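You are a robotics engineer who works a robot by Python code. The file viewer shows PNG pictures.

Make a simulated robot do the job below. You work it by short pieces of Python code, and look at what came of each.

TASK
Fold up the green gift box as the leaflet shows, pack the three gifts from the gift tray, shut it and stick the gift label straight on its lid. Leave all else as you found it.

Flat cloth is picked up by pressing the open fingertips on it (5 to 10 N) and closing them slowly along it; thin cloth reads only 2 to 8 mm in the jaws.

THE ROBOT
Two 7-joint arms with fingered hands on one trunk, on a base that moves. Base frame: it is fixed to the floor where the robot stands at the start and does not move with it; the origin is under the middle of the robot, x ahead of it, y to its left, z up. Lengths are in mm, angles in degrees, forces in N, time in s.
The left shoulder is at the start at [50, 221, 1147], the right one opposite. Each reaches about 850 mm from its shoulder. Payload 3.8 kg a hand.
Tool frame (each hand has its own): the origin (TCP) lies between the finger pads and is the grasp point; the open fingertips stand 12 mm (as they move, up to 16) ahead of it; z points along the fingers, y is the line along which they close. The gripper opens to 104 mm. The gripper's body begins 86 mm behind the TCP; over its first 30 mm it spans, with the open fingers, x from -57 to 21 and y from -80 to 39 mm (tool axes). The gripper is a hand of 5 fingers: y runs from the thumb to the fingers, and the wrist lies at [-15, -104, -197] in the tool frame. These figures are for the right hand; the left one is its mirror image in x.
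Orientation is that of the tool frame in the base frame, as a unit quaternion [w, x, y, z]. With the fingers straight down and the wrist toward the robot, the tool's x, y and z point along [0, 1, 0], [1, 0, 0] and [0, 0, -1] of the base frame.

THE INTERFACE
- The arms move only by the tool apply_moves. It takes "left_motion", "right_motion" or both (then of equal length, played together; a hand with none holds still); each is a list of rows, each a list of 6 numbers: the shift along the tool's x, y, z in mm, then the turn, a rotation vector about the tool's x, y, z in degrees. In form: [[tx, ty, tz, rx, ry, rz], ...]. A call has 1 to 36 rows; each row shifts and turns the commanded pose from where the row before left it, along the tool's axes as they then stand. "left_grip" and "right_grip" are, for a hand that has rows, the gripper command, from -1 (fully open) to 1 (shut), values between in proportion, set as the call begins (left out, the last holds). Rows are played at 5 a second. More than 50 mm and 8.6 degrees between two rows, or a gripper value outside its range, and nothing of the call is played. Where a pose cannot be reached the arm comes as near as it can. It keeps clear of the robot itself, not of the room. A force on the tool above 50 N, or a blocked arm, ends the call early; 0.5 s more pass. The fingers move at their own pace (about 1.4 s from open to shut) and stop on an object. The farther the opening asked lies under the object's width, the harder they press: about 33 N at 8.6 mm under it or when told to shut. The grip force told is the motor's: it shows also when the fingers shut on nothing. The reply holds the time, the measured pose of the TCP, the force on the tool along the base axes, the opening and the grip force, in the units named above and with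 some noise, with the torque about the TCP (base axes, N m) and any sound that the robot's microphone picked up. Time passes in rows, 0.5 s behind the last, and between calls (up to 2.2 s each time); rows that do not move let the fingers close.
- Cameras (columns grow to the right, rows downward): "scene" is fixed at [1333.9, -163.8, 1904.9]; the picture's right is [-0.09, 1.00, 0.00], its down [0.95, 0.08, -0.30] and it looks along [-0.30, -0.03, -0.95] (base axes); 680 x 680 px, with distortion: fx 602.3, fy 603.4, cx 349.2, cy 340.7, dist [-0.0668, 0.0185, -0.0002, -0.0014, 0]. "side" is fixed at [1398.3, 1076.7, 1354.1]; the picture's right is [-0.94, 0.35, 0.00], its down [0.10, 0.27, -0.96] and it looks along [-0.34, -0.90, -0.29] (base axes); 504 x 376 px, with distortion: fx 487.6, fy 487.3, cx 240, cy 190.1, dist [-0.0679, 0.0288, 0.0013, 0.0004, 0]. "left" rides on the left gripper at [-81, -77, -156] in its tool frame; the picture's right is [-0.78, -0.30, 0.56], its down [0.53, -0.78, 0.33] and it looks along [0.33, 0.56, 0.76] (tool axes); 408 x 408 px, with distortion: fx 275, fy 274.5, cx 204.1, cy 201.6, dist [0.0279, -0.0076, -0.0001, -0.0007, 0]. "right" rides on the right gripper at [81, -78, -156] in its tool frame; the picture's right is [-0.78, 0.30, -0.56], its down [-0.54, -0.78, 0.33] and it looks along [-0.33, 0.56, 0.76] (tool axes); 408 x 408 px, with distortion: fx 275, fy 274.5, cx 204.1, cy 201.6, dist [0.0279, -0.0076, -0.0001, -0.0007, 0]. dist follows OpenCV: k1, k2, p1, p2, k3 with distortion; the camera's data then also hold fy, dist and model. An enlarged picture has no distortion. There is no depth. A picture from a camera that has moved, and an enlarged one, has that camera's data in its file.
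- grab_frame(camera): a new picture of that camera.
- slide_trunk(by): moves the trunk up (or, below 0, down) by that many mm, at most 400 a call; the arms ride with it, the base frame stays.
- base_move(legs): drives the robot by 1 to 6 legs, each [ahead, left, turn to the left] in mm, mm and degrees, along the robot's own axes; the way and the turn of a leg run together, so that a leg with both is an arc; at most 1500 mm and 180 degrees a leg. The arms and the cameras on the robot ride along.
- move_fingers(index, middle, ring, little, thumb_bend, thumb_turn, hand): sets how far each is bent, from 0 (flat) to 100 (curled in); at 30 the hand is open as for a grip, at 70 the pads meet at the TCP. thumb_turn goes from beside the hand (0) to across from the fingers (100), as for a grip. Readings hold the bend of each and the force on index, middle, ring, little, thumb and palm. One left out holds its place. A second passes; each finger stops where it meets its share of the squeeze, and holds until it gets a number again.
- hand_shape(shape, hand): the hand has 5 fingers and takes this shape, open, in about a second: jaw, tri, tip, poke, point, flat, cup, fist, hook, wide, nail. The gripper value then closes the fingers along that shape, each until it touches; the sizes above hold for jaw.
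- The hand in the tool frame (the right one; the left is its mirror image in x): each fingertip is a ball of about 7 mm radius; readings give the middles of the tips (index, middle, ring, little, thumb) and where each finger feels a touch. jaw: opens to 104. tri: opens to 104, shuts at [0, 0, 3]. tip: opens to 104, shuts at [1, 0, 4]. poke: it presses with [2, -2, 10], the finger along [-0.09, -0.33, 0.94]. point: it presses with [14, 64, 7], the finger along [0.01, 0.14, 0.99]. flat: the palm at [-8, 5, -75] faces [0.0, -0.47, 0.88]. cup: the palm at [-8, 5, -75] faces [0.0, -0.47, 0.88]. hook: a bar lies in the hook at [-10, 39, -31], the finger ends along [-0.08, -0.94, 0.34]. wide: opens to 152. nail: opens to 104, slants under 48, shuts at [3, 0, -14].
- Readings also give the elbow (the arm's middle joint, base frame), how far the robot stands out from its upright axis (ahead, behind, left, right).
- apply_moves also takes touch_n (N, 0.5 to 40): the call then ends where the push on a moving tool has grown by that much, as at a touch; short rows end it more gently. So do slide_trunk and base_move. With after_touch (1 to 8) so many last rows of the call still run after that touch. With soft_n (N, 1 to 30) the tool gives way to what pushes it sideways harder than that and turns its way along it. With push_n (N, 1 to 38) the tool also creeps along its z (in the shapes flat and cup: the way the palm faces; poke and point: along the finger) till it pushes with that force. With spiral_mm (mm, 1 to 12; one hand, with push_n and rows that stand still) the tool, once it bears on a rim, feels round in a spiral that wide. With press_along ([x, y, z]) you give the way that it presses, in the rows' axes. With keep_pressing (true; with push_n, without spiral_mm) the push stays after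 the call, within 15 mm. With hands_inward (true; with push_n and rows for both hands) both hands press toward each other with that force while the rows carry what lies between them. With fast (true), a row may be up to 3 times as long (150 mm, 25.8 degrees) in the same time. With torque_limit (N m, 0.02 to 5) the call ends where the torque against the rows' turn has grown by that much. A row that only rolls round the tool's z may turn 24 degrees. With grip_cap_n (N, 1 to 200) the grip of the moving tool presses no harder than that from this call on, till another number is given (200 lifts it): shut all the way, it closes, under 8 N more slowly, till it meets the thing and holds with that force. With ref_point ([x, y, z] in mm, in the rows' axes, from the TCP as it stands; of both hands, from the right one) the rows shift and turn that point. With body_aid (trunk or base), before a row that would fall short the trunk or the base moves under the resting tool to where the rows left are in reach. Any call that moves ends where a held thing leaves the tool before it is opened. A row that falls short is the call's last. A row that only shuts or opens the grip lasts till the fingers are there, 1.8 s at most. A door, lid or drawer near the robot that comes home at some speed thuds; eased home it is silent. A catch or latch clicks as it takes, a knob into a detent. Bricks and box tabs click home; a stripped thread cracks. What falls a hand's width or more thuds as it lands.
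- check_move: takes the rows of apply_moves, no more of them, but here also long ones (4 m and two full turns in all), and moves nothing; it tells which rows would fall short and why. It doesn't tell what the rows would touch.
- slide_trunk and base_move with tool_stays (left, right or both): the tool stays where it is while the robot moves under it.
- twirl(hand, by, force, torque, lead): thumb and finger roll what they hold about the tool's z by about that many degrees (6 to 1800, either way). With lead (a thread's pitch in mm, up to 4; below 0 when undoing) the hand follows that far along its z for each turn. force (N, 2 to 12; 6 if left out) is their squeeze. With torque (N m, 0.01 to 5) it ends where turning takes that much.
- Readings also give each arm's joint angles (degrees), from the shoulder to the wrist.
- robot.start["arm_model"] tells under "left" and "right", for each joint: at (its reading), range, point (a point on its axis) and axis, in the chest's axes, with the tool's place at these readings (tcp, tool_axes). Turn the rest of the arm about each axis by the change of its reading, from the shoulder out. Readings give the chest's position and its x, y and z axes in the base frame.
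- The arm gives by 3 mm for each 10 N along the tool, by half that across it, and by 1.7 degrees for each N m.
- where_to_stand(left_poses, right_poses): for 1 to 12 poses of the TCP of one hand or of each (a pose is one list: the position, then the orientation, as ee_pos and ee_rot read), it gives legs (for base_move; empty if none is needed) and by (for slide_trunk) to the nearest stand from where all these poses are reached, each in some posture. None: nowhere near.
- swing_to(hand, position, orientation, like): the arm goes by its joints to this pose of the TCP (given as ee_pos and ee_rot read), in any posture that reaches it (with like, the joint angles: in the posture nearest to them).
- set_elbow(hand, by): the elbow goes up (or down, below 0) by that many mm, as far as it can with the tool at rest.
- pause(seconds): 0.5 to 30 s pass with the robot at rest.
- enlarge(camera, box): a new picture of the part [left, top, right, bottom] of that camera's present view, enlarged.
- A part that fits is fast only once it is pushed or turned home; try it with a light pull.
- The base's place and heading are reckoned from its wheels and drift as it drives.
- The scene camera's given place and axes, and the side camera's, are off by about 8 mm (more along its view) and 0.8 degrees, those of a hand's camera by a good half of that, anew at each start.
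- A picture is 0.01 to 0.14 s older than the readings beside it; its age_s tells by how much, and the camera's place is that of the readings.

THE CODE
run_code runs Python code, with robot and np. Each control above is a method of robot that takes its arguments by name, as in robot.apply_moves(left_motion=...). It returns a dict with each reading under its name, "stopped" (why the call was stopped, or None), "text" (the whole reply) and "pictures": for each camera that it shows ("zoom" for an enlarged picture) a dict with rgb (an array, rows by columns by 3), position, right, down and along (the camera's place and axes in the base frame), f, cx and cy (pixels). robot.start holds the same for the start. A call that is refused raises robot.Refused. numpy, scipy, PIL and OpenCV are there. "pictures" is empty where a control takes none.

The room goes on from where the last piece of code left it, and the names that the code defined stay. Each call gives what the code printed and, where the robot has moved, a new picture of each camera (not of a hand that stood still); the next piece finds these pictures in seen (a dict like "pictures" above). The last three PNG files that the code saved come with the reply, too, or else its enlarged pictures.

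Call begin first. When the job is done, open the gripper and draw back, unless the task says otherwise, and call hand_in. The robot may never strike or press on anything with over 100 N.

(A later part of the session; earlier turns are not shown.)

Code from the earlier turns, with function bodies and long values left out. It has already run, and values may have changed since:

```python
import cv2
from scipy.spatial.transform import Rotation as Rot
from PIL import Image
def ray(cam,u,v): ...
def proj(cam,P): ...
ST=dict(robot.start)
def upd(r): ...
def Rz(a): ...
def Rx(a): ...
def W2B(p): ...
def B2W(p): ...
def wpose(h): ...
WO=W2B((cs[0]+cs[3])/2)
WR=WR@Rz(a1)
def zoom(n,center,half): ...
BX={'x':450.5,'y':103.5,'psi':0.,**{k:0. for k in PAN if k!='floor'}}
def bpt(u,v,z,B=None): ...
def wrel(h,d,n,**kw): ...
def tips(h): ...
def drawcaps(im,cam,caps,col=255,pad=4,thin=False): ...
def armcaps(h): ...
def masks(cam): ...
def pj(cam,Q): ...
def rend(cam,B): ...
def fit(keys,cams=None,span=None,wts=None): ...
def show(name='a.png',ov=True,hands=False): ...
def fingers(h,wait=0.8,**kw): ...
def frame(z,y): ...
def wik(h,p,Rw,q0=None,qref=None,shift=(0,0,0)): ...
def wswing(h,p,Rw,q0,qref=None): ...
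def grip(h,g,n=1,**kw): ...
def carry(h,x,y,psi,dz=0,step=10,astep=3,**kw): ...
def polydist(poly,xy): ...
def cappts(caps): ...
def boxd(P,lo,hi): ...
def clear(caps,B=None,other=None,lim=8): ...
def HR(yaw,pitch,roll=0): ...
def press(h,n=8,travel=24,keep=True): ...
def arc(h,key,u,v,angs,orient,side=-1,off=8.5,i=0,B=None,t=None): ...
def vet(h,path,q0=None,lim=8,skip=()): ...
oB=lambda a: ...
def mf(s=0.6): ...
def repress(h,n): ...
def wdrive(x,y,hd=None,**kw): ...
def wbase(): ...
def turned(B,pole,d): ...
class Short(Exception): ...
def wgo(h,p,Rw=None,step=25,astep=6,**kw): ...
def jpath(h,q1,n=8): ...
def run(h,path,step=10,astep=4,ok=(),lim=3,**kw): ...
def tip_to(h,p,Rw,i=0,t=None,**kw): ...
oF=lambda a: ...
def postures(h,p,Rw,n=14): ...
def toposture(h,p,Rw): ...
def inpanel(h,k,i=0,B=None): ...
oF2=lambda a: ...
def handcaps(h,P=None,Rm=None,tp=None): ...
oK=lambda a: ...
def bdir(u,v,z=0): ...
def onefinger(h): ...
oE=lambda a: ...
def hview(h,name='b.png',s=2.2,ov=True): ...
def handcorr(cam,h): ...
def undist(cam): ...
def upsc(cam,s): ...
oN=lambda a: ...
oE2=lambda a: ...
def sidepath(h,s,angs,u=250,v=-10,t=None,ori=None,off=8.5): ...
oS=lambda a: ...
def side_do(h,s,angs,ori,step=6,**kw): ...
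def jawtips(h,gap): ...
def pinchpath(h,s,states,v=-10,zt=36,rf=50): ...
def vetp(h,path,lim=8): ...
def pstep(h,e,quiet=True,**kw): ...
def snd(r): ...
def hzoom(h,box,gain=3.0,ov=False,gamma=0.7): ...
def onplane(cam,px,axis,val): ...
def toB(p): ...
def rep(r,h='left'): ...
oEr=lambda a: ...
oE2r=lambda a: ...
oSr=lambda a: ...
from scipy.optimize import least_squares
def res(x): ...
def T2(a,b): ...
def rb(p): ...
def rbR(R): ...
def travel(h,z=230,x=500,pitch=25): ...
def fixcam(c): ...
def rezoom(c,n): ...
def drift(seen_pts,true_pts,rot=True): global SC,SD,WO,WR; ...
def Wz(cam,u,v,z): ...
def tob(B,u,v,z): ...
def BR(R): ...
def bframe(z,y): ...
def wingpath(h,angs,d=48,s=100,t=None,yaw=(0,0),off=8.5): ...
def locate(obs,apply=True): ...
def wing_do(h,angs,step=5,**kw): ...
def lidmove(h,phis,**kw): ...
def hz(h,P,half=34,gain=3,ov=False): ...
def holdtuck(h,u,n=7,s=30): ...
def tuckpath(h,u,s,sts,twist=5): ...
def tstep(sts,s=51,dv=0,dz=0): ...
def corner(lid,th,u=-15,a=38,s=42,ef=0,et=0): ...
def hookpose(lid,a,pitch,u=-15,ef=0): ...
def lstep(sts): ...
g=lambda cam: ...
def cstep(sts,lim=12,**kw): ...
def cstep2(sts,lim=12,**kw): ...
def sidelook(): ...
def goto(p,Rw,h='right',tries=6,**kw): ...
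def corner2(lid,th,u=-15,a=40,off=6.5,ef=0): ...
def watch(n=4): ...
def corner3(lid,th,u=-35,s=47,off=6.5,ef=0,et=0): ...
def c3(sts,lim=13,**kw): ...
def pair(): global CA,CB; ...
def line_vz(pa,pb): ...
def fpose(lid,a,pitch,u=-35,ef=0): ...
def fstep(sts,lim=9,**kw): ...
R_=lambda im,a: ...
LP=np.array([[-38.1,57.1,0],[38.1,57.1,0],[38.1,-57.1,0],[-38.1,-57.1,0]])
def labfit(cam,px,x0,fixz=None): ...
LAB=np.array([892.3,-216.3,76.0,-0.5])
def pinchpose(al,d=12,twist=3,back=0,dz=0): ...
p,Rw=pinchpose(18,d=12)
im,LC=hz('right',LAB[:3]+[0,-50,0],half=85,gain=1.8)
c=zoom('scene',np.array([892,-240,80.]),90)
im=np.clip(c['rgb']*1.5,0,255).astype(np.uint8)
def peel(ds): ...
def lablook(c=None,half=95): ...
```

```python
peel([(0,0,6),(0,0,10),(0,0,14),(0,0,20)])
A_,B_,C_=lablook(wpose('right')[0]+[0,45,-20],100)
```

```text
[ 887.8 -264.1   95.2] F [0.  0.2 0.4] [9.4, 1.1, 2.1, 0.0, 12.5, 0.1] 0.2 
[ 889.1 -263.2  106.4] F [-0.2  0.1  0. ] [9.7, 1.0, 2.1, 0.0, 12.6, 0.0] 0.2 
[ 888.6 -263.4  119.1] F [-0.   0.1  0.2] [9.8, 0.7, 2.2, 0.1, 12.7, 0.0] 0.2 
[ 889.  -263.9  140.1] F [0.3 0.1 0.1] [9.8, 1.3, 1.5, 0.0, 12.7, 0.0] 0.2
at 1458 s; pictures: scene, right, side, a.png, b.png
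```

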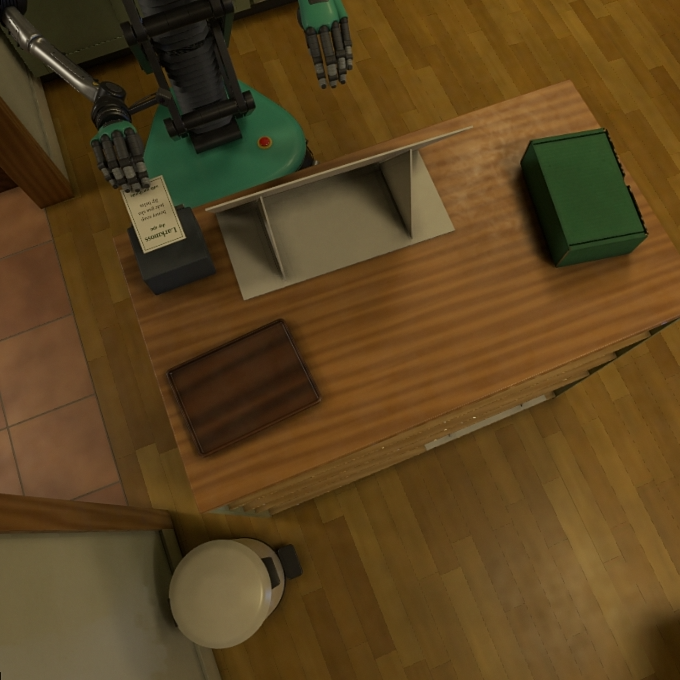

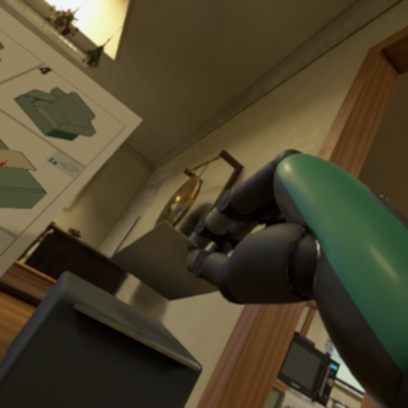

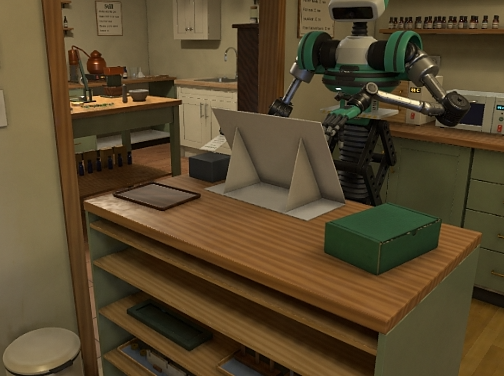

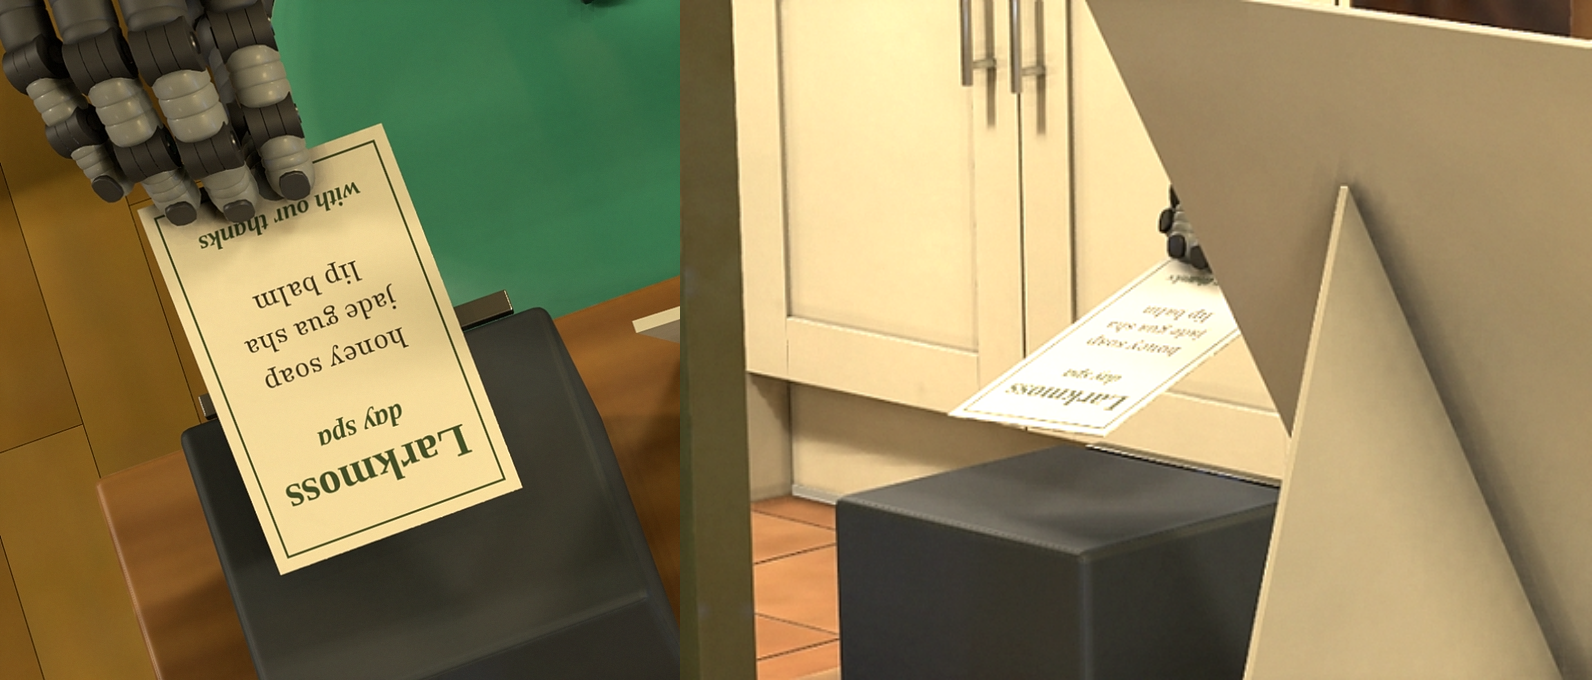

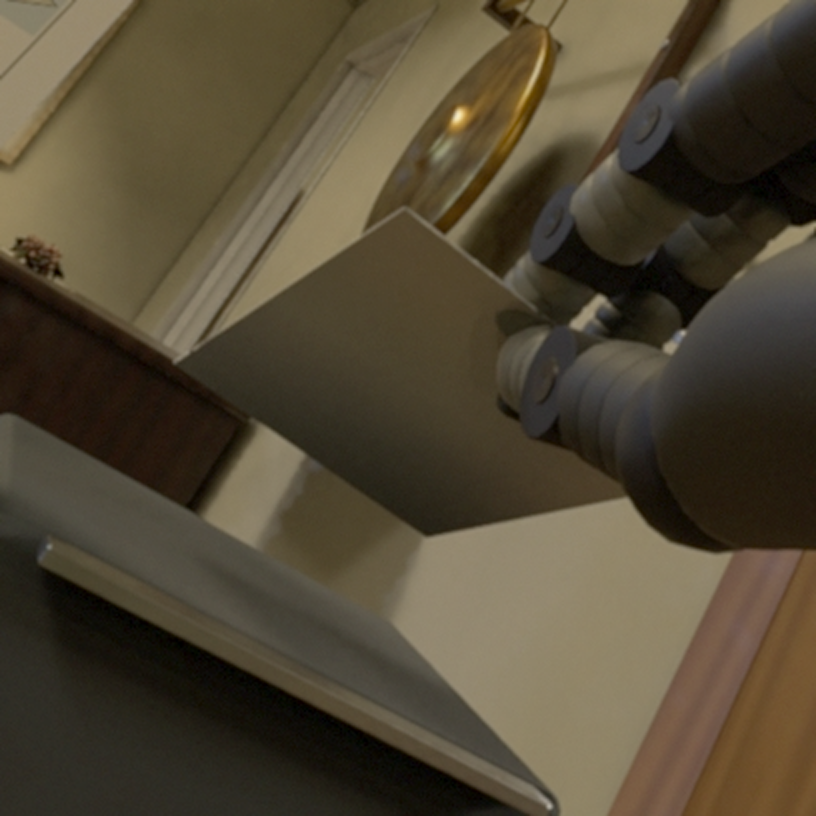

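```python
def labpose(obs,x0):
    "obs: (cam, corner index, pixel). Full 6-dof fit in W"
    def res(x):
        P=LP@Rot.from_rotvec(np.radians(x[3:])).as_matrix().T+x[:3];out=[]
        for cam,i,q in obs:
            Pb=W2B(P[i]);out+=list((proj(cam,Pb)[0]-np.array(q))*np.linalg.norm(Pb-cam['position'])/cam['f'])
        return out
    s=least_squares(res,x0);print(np.round(s.x,2),np.round(s.fun,1));return s.x[:3],Rot.from_rotvec(np.radians(s.x[3:])).as_matrix()
k=B_['rgb'].shape[1]/912
oS=[(A_,1,(281,574)),(A_,0,(522,487)),(A_,2,(138,208)),(A_,3,(382,124)),(B_,1,(268*k,413*k)),(B_,0,(425*k,435*k))]
oH=[(C_,3,(405/2,207/2)),(C_,0,(173/2,361/2)),(C_,1,(428/2,536/2))]
p,Rm=wpose('right')
for o in(oS,oH,oS+oH):
    c,Rl=labpose(o,[892,-220,125,-20,0,0]);print('in tool',np.round(Rm.T@(c-p),1),np.round(Rm.T@Rl,3).tolist())
LT=(Rm.T@(c-p),Rm.T@Rl)
run('right',[(p+[0,-20,30],Rm),(p+[0,-110,40],Rm)],step=15)
r=wdrive(620,-950)
if not r['stopped']: r=wdrive(100,-930)
print(ST['stands out'],ST['right_finger forces'])
```

```text
[ 892.9 -219.2  119.4  -19.4    3.5   -1.2] [-0.1 -0.4  0.2 -0.6  0.1  0.3  0.2 -0.6 -0.8  0.2 -0.6  0.4]
in tool [-3.3 -6.2 48.9] [[-0.994, -0.001, -0.11], [-0.11, -0.028, 0.993], [-0.004, 1.0, 0.028]]
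[ 891.  -218.2  122.   -20.2    4.1   -1. ] [-0. -0. -0. -0.  0.  0.]
in tool [-1.5 -3.4 49. ] [[-0.993, 0.005, -0.121], [-0.121, -0.041, 0.992], [-0.0, 0.999, 0.042]]
[ 892.  -217.3  122.   -20.6    3.8   -1.1] [ 1.1 -0.1  1.4 -0.5  0.2  0.1  0.4 -1.2 -1.1 -0.5 -0.8 -0.7  0.4  0.3  0.5  1.2  0.6  0.6]
in tool [-2.5 -3.2 49.9] [[-0.993, 0.003, -0.115], [-0.115, -0.05, 0.992], [-0.003, 0.999, 0.05]]
right W [ 888.6 -373.7  179.2] F [-0.   0.4 -0.6] ff [9.8, 1.3, 1.5, 0.0, 12.7, 0.1] q [-7, 29, -24, 114, -98, -34, 111]  
[[-64.38374369499769, 97.22194858659795, 0.0]] None [110.8, -670.5, 29.2] [588.0, 383.0, 519.0, 424.0]
base W [ 621.8 -952.6   90.5]
[[27.29830637864093, 521.5507468977315, 0.0]] None [-118.5, -195.7, 28.5] [588.0, 386.0, 517.0, 425.0]
base W [  95.2 -925.9   89.8]
[588.0, 386.0, 517.0, 425.0] [9.4, 1.5, 1.3, 0.0, 12.3, 0.0]
at 1466 s; pictures: scene, right, left, side
```

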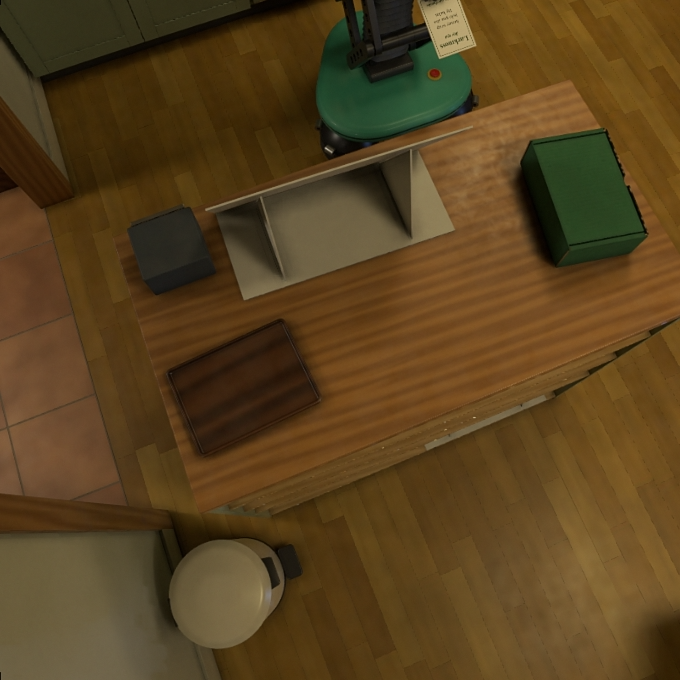

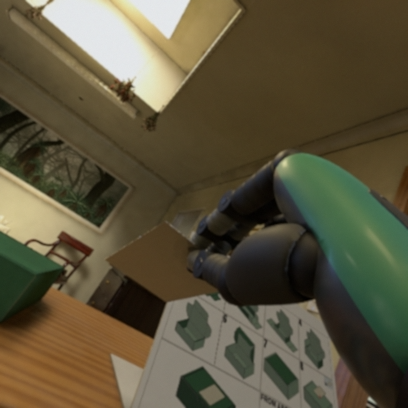

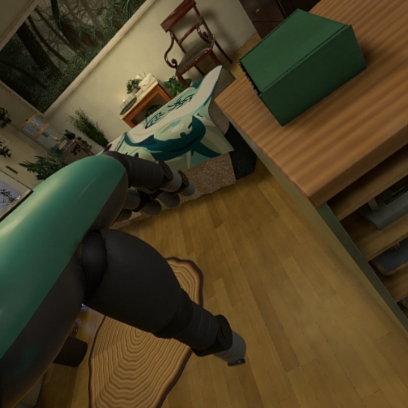

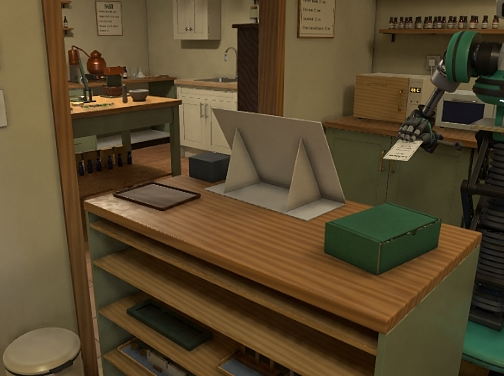

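```python
r=wdrive(-520,-860,-11)
if not r['stopped']: r=wdrive(-640,-300)
if not r['stopped']: r=wdrive(-620,130,-11)
print(ST['right_finger forces'],wpose('right')[0],wpose('left')[0])
```

```text
[[63.85672927733124, 615.3957981634322, 0.0], [0.0, 0.0, -100.81284900624027]] None [-352.7, 369.4, -71.5] [588.0, 359.0, 517.0, 425.0]
base W [-513.  -860.1  -10.2]
[[-224.07679796948668, 528.7608648207687, 0.0]] None [81.8, 749.0, -70.6] [588.0, 381.0, 520.0, 423.0]
base W [-637.4 -296.7   -9.3]
[[-51.67706981339797, 423.8878488327666, 0.0], [0.0, 0.0, -1.7128490062402761]] None [470.6, 940.1, -72.4] [588.0, 372.0, 518.0, 425.0]
base W [-618.4  136.1  -11.1]
[8.9, 1.5, 1.4, 0.1, 11.8, 0.1] [-149.8 -131.6  180. ] [-73.6 224.7 150.7]
at 1482 s; pictures: scene, right, left, side
```

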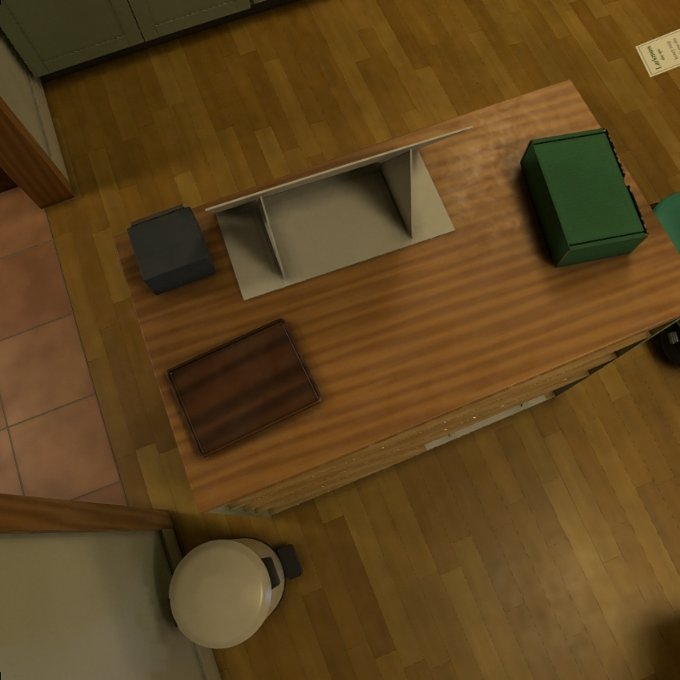

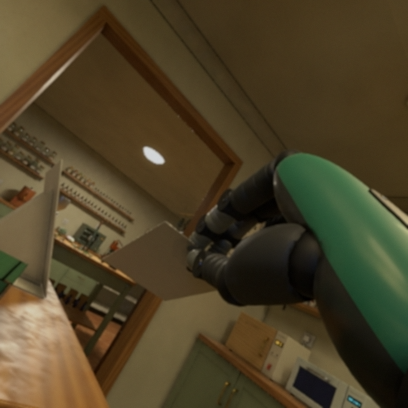

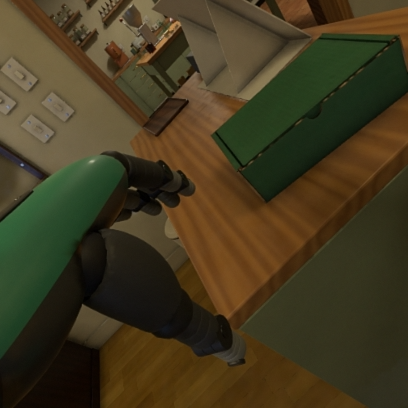

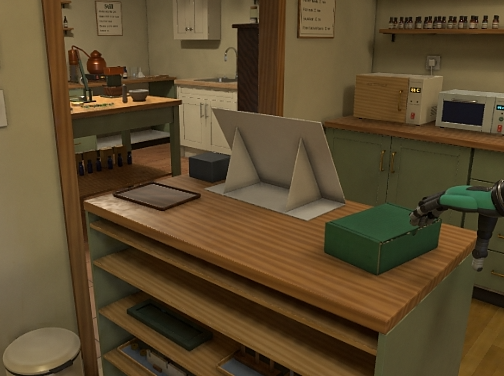

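```python
ZL=zoom('scene',bpt(0,0,77),150);ZLD=zoom('side',bpt(0,0,60),115)
def topview(cam,z=77,s=3.2,ur=(-135,135),vr=(-100,100),gain=1.7):
    "view of the plane z in box axes: u right, v up"
    us=np.arange(ur[0],ur[1],1/s);vs=np.arange(vr[1],vr[0],-1/s);U,V=np.meshgrid(us,vs)
    P=np.c_[U.ravel(),V.ravel(),np.full(U.size,z)]@Rz(BX['psi']).T+[BX['x'],BX['y'],0];P=WO+P@WR.T
    Q=P-cam['position'];d=Q@cam['along'];uv=np.c_[Q@cam['right']/d*cam['f']+cam['cx'],Q@cam['down']/d*cam['f']+cam['cy']].reshape(*U.shape,2).astype(np.float32)
    return np.clip(cv2.remap(cam['rgb'],uv[...,0],uv[...,1],cv2.INTER_CUBIC)*float(gain),0,255).astype(np.uint8)
def tvmark(im,pts,s=3.2,ur=(-135,135),vr=(-100,100),col=(255,0,0)):
    im=im.copy()
    for u,v in pts: cv2.drawMarker(im,(int(round((u-ur[0])*s)),int(round((vr[1]-v)*s))),col,cv2.MARKER_CROSS,14,1)
    return im
mk=[(-105.3,77),(105.3,77),(-105.3,-69.5),(105.3,-69.5),(0,0)]
Image.fromarray(np.hstack([tvmark(topview(ZL),mk),tvmark(topview(ZLD),mk)])).save('a.png')
r=wdrive(-425,105,-11)
```

```text
[[195.7951448756143, 6.637527071439826, 0.0]] None [534.7, 761.4, -71.9] [587.0, 376.0, 517.0, 425.0]
base W [-430.9  106.6  -10.6]
at 1485 s; pictures: scene, right, left, side, a.png
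```

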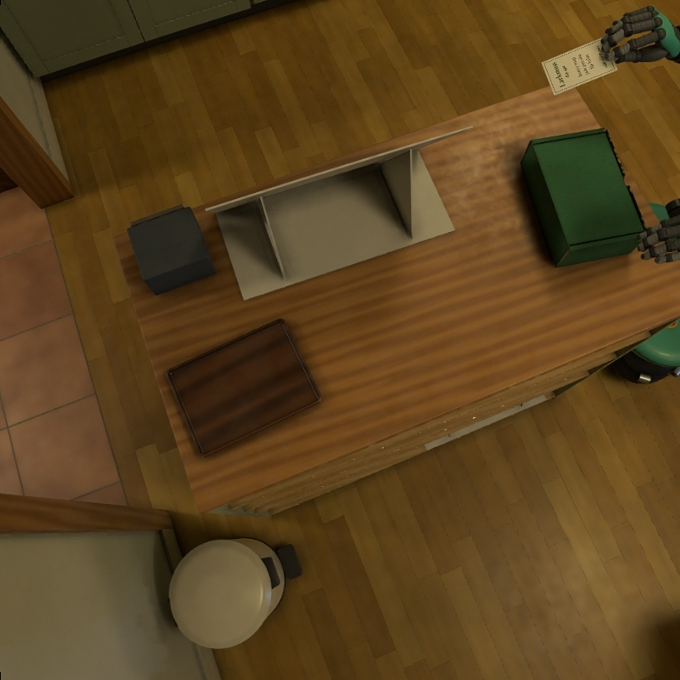

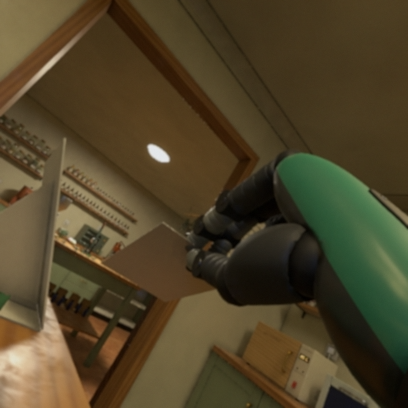

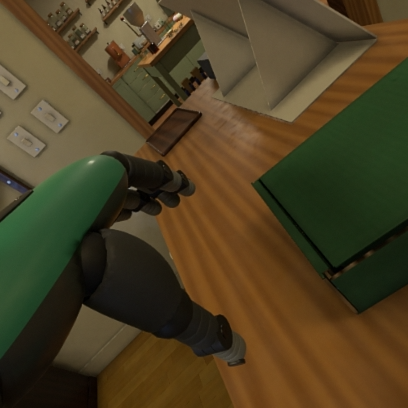

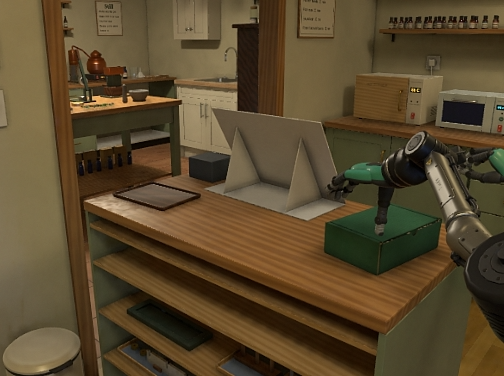

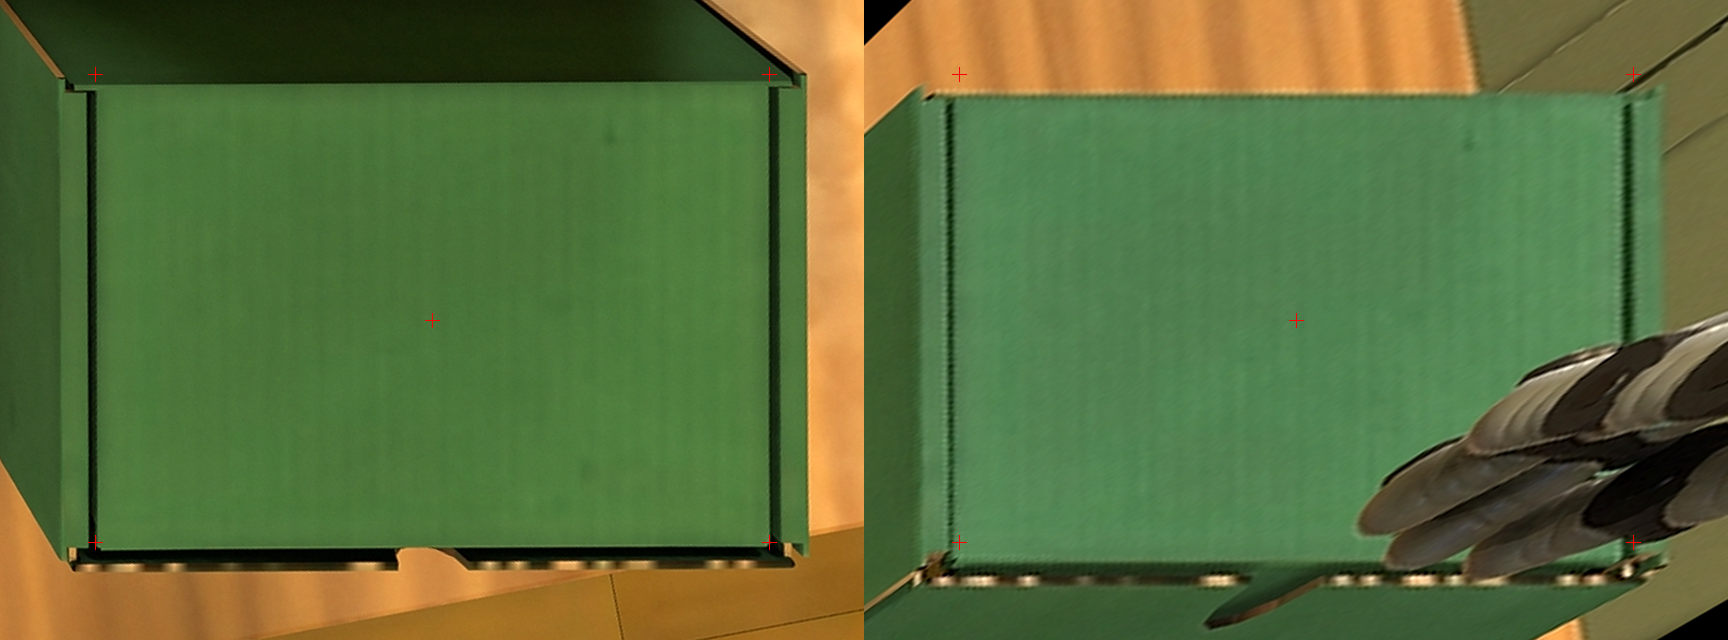

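```python
BX['psi']+=0.2
upd(robot.hand_shape(shape='flat',hand='left'))
run('left',[(rb([430,310,290]),rbR(HR(-20,22)))],step=22,astep=6)
TU,TV,TZ=19.7,1.0,76.3
def labtarget(tilt,h):
    "label pose with its far edge h above its final line"
    Rl=Rz(BX['psi'])@Rx(-tilt);far=bpt(TU,TV+57.1,TZ+h);return far-Rl@np.array([0,57.1,0]),Rl
def hand_for(c,Rl): Rw=Rl@LT[1].T;return c-Rw@LT[0],Rw
p,Rw=hand_for(*labtarget(22,35));vet('right',[(p,Rw,BX),(*hand_for(*labtarget(22,0)),BX),(*hand_for(*labtarget(14,0)),BX)],q0=ST['right_joint angles'],lim=25)
run('right',[(p+[0,0,15],Rw),(p,Rw)],step=15,astep=4)
def edgefit(cams,c,Rl,span=(7,4,2.5),show=None):
    x=np.zeros(6);T=lambda x:(c+x[:3],Rot.from_rotvec(np.radians(x[3:])).as_matrix()@Rl)
    S=[(LP[i]+(LP[(i+1)%4]-LP[i])*t,LP[(i+1)%4]-LP[i]) for i in range(4) for t in np.linspace(.06,.94,16)]
    Q=np.array([s[0] for s in S]);D=np.array([s[1]/np.linalg.norm(s[1]) for s in S])
    pr=lambda cam,P:proj(cam,WO+P@WR.T)
    for sp in span:
        obs=[]
        for cam in cams:
            cc,RR=T(x);P=Q@RR.T+cc;uv=pr(cam,P);t=pr(cam,P+D@RR.T)-uv;t/=np.linalg.norm(t,axis=1)[:,None];n=np.c_[t[:,1],-t[:,0]]
            n*=np.sign(((uv-uv.mean(0))*n).sum(1))[:,None];k=cam['f']/np.linalg.norm(W2B(cc)-cam['position'])
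            ss=np.arange(-sp*k,sp*k,.25);G=(uv[:,None]+ss[None,:,None]*n[:,None]).astype(np.float32)
            im=cv2.GaussianBlur(cam['rgb'][...,0].astype(np.float32),(0,0),0.8);pf=cv2.remap(im,G[...,0],G[...,1],cv2.INTER_LINEAR)
            for j in range(len(Q)):
                hi=np.percentile(pf[j],85);lo=pf[j][-6:].mean()
                if hi<70 or lo>0.55*hi or pf[j][-6:].std()>4: continue
                m=(hi+lo)/2;ix=np.where((pf[j][:-1]>=m)&(pf[j][1:]<m))[0]
                if len(ix): obs.append((cam,j,uv[j]+n[j]*ss[ix[-1]],n[j],k))
        def res(x):
            cc,RR=T(x);P=Q@RR.T+cc;U={id(cam):pr(cam,P) for cam in cams}
            return np.r_[[((U[id(cam)][j]-q)@n)/k for cam,j,q,n,k in obs],x*0.01]
        s=least_squares(res,x,loss='cauchy',f_scale=0.4);x=s.x
    print('n',[sum(o[0] is cam for o in obs) for cam in cams],'median res %.2f'%np.median(abs(s.fun[:-6])),'moved',np.round(x,2))
    cc,RR=T(x)
    if show:
        ims=[]
        for cam in cams:
            im=np.clip(cam['rgb']*1.5,0,255).astype(np.uint8).copy();cv2.polylines(im,[np.int32(np.round(pr(cam,LP@RR.T+cc)*8))],True,(255,0,0),1,cv2.LINE_AA,3)
            ims.append(cv2.resize(im,(int(im.shape[1]*680/im.shape[0]),680),interpolation=cv2.INTER_CUBIC))
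        Image.fromarray(np.hstack(ims)).save(show)
    return cc,RR
def labnow(): p,Rm=wpose('right');return p+Rm@LT[0],Rm@LT[1]
def labsay(c,Rl):
    P=np.array([toB(q) for q in LP@Rl.T+c]);e=Rot.from_matrix(Rz(-BX['psi'])@Rl).as_euler('ZXY',degrees=True)
    print('far L',np.round(P[0],1),'far R',np.round(P[1],1),'far mid err',np.round((P[0]+P[1])/2-[TU,TV+57.1,TZ],1),'yaw,tilt,roll',np.round(e,2))
c,Rl=labnow();A_=zoom('scene',c,130);B_=zoom('side',c,100);labsay(c,Rl)
c2,R2=edgefit([A_,B_],c,Rl,span=(16,10,6,3),show='a.png');labsay(c2,R2)
```

```text
left W [ 48.9 331.3 291.5] F [0.3 0.2 0.4] ff [0.0, 0.0, 0.1, 0.0, 0.0, 0.1] q [26, 115, -25, 129, 98, -28, 13]  
0 [103.2  -9.3 151.8] [42, 28, -83, 95, -69, -71, 103]  {}
1 [103.2  -9.3 116.8] [43, 26, -88, 89, -70, -73, 109]  {}
2 [ 98.6  -8.5 102.6] [47, 21, -98, 79, -74, -83, 118]  {'thd-front': 10, 'thp-front': 12, 'thd-lid': 10, 'thp-lid': 19, 'f0d-lid': 23, 'thd-tuck': 10, 'thp-tuck': 19}
right W [103.4 -10.3 150.8] F [-0.7  0.  -0.4] ff [9.0, 0.8, 1.7, 0.0, 11.5, 0.1] q [10, 12, -43, 95, -99, -41, 100]  
far L [-17.6  58.5 110.4] far R [ 58.6  58.6 110.5] far mid err [ 0.8  0.5 34.2] yaw,tilt,roll [  0.1 -21.9  -0.1]
n [39, 45] median res 0.05 moved [  8.4 -21.6  -2.1  -2.    2.8   2.5]
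far L [  0.9  68.1 104.5] far R [ 77.   71.6 107.8] far mid err [19.2 11.8 29.8] yaw,tilt,roll [  1.5 -24.3  -2.7]
at 1491 s; pictures: scene, right, left, side, a.png
```

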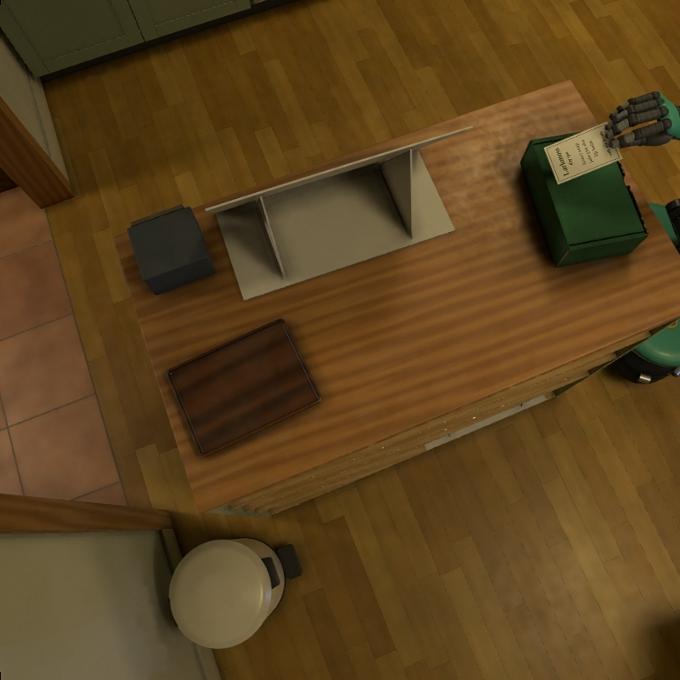

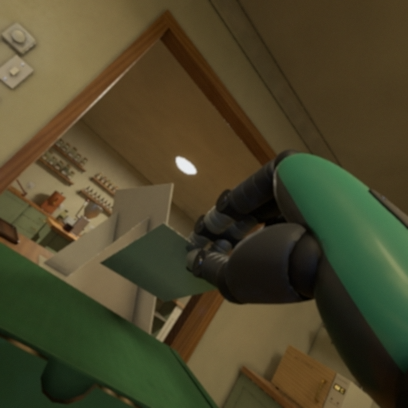

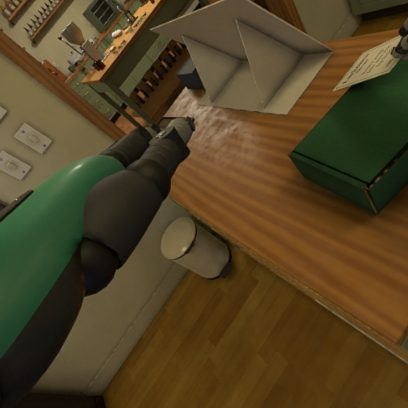

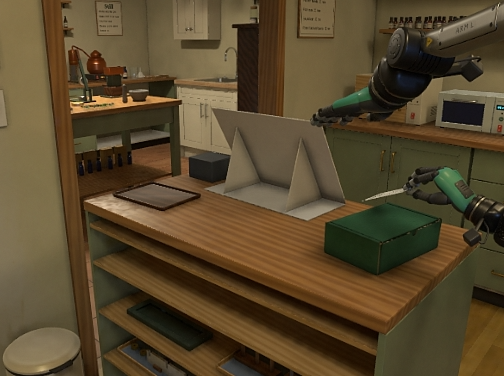

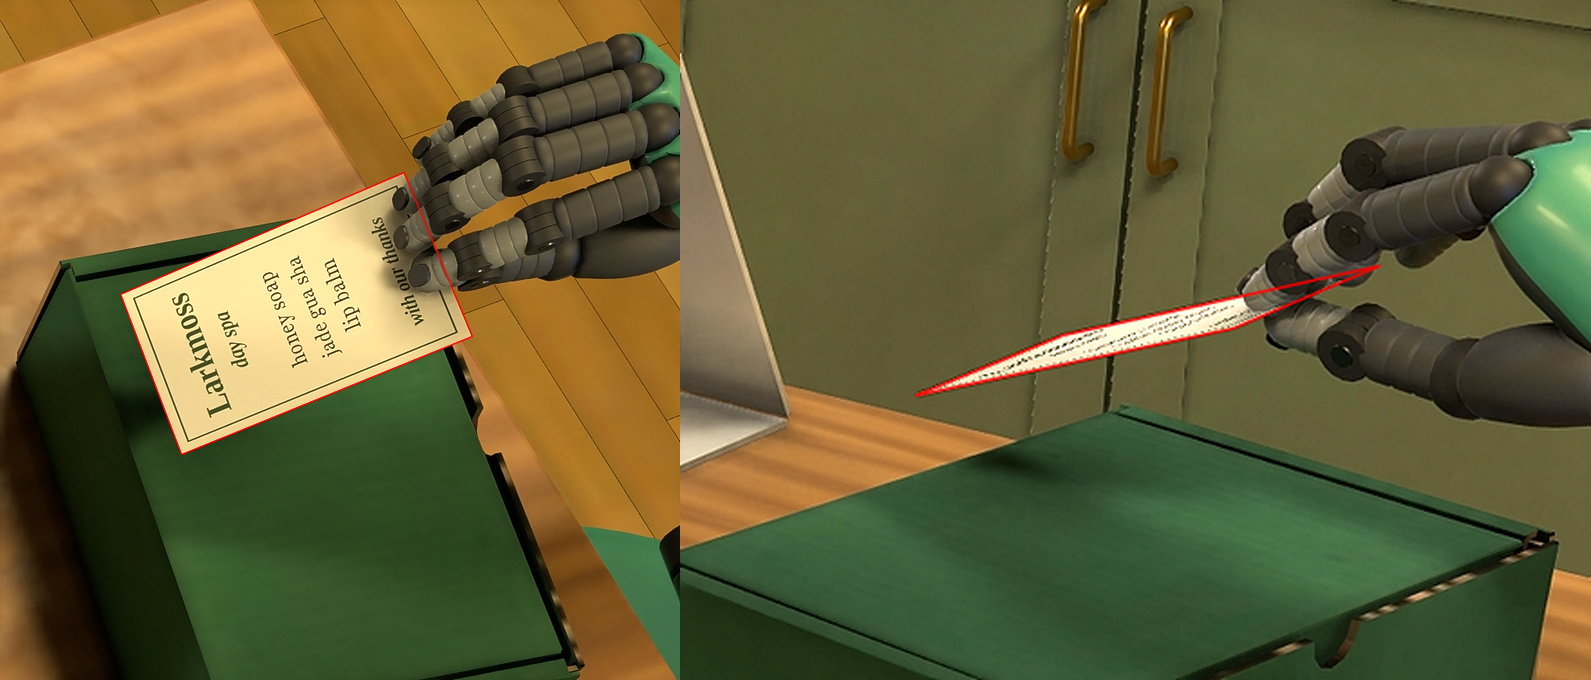

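```python
pt=wpose('right')[0];tr=c2+(R2@LT[1].T)@(-LT[0])
drift([pt,pt],[tr,tr],rot=-1.4)
def measure(span=(6,3,2),show='a.png'):
    global LT,A_,B_
    c,Rl=labnow();A_=zoom('scene',c,130);B_=zoom('side',c,100)
    c2,R2=edgefit([A_,B_],c,Rl,span=span,show=show);labsay(c2,R2);p,Rm=wpose('right');LT=(Rm.T@(c2-p),Rm.T@R2);print('LT',np.round(LT[0],1));return c2,R2
measure(span=(10,6,3,2))
run('right',[hand_for(*labtarget(21,12))],step=5,astep=2)
upd(robot.pause(seconds=0.5));c2,R2=measure()
hview('left','b.png')
```

```text
shift [-9.  22.9] turn -1.40 left over [[0.0, 0.0], [0.0, 0.0]]
n [39, 45] median res 0.06 moved [-0.8  0.2 -2.1 -2.   2.7  1.1]
far L [  0.9  68.1 104.5] far R [ 77.   71.6 107.8] far mid err [19.2 11.7 29.9] yaw,tilt,roll [  1.5 -24.3  -2.7]
LT [-2.1 -5.4 49.8]
right W [101.5  -8.5 127.5] F [-0.4 -0.1 -0.8] ff [9.7, 0.7, 1.3, 0.0, 11.6, 0.0] q [11, 9, -49, 87, -107, -51, 108]  
n [47, 37] median res 0.07 moved [ 0.4 -1.1  1.3 -2.1 -0.   0.8]
far L [-17.6  57.1  88.5] far R [58.6 57.9 91.5] far mid err [ 0.8 -0.6 13.7] yaw,tilt,roll [ -0.3 -20.8  -2.4]
LT [-3.3 -4.1 50. ]
at 1493 s; pictures: scene, right, side, a.png, b.png
```

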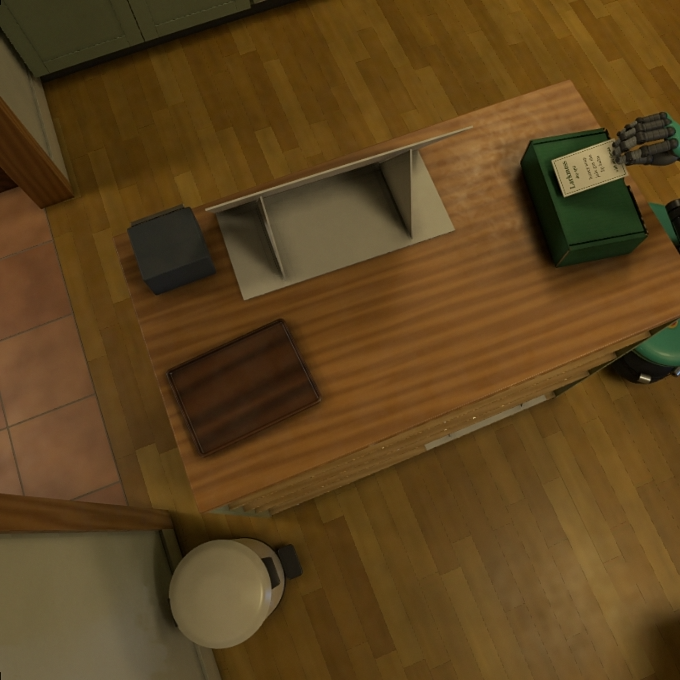

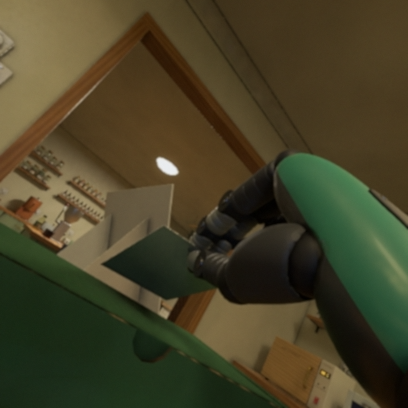

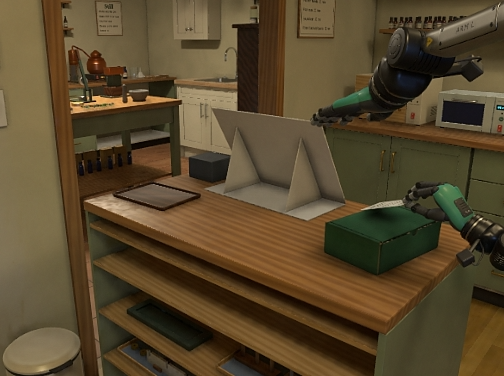

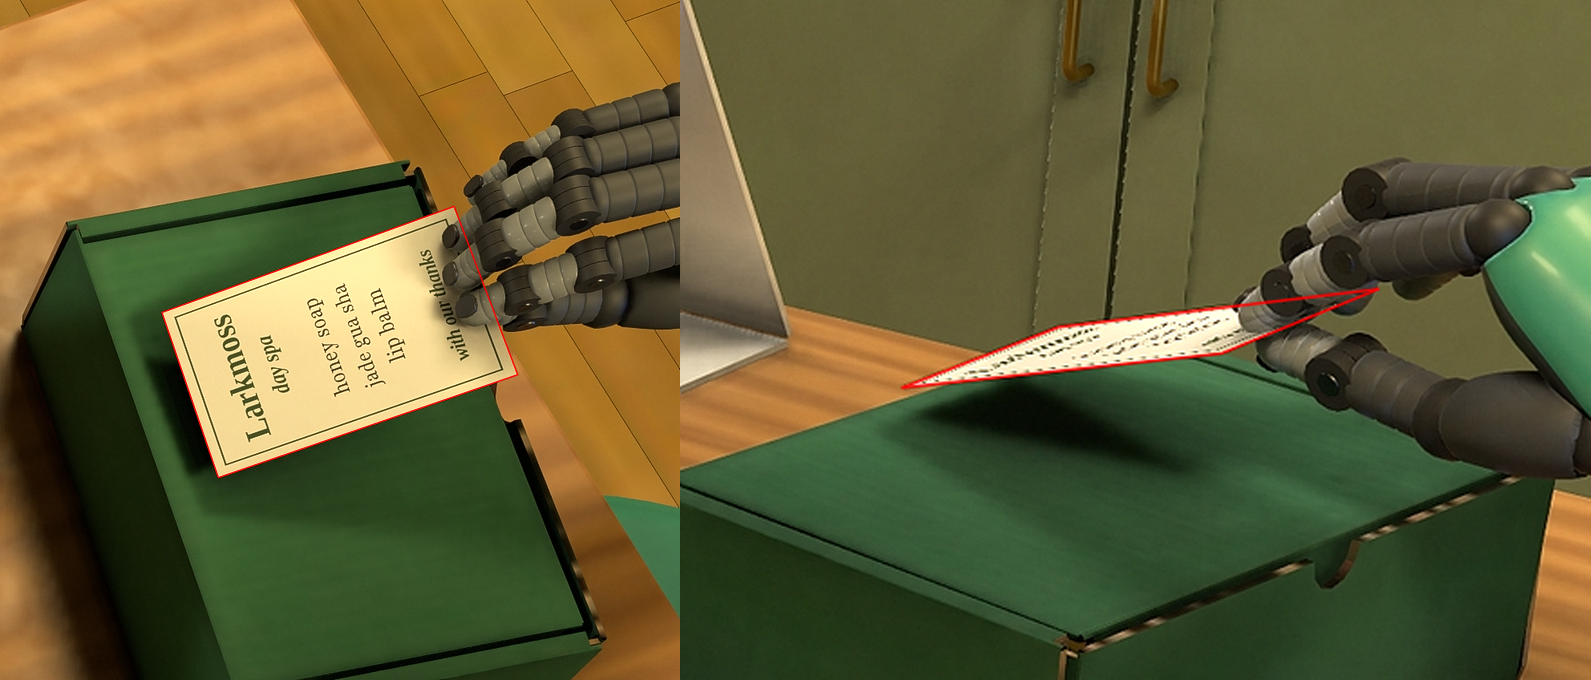

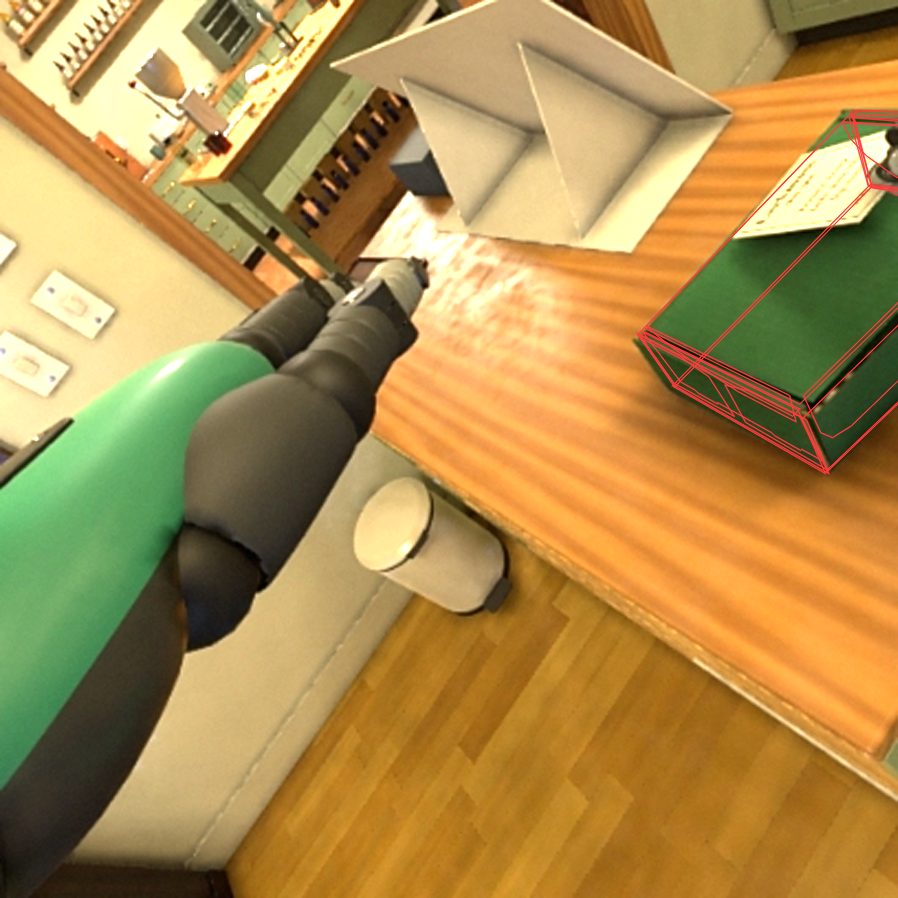

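```python
run('right',[hand_for(*labtarget(18,6))],step=3,astep=2)
upd(robot.pause(seconds=0.5));c2,R2=measure()
run('right',[hand_for(*labtarget(18,3))],step=3,astep=2)
upd(robot.pause(seconds=0.5));c2,R2=measure();print(ST['right_finger forces'],ST['right_fingertips'])
```

```text
right W [101.2  -7.9 114.1] F [-0.4 -0.  -0.4] ff [9.9, 0.7, 1.4, 0.1, 11.6, 0.0] q [13, 8, -51, 81, -111, -57, 116]  
n [49, 32] median res 0.07 moved [-0.4  0.2  0.6 -0.1 -0.1  0.1]
far L [-19.2  58.3  82.1] far R [57.  58.8 82. ] far mid err [-0.8  0.4  5.8] yaw,tilt,roll [  0.4 -17.8   0.1]
LT [-3.1 -3.6 49.4]
right W [101.9  -7.9 112.4] F [0.3 0.3 0.1] ff [9.7, 0.5, 1.3, 0.0, 11.6, 0.0] q [13, 8, -51, 80, -111, -57, 116]  
n [51, 46] median res 0.06 moved [-0.6 -0.3 -0.7  0.  -0.1 -0.2]
far L [-18.3  58.7  79.9] far R [57.9 58.5 79.8] far mid err [0.1 0.5 3.5] yaw,tilt,roll [ -0.1 -17.7   0.1]
LT [-3.5 -4.4 49.1]
[9.8, 0.5, 1.3, 0.0, 11.6, 0.0] [[5.2, 5.8, 3.6], [-10.7, 5.8, 3.7], [-27.2, 3.2, -1.2], [-43.0, 2.9, -11.9], [-0.1, -3.9, 2.3]]
at 1496 s; pictures: scene, right, side, a.png
```

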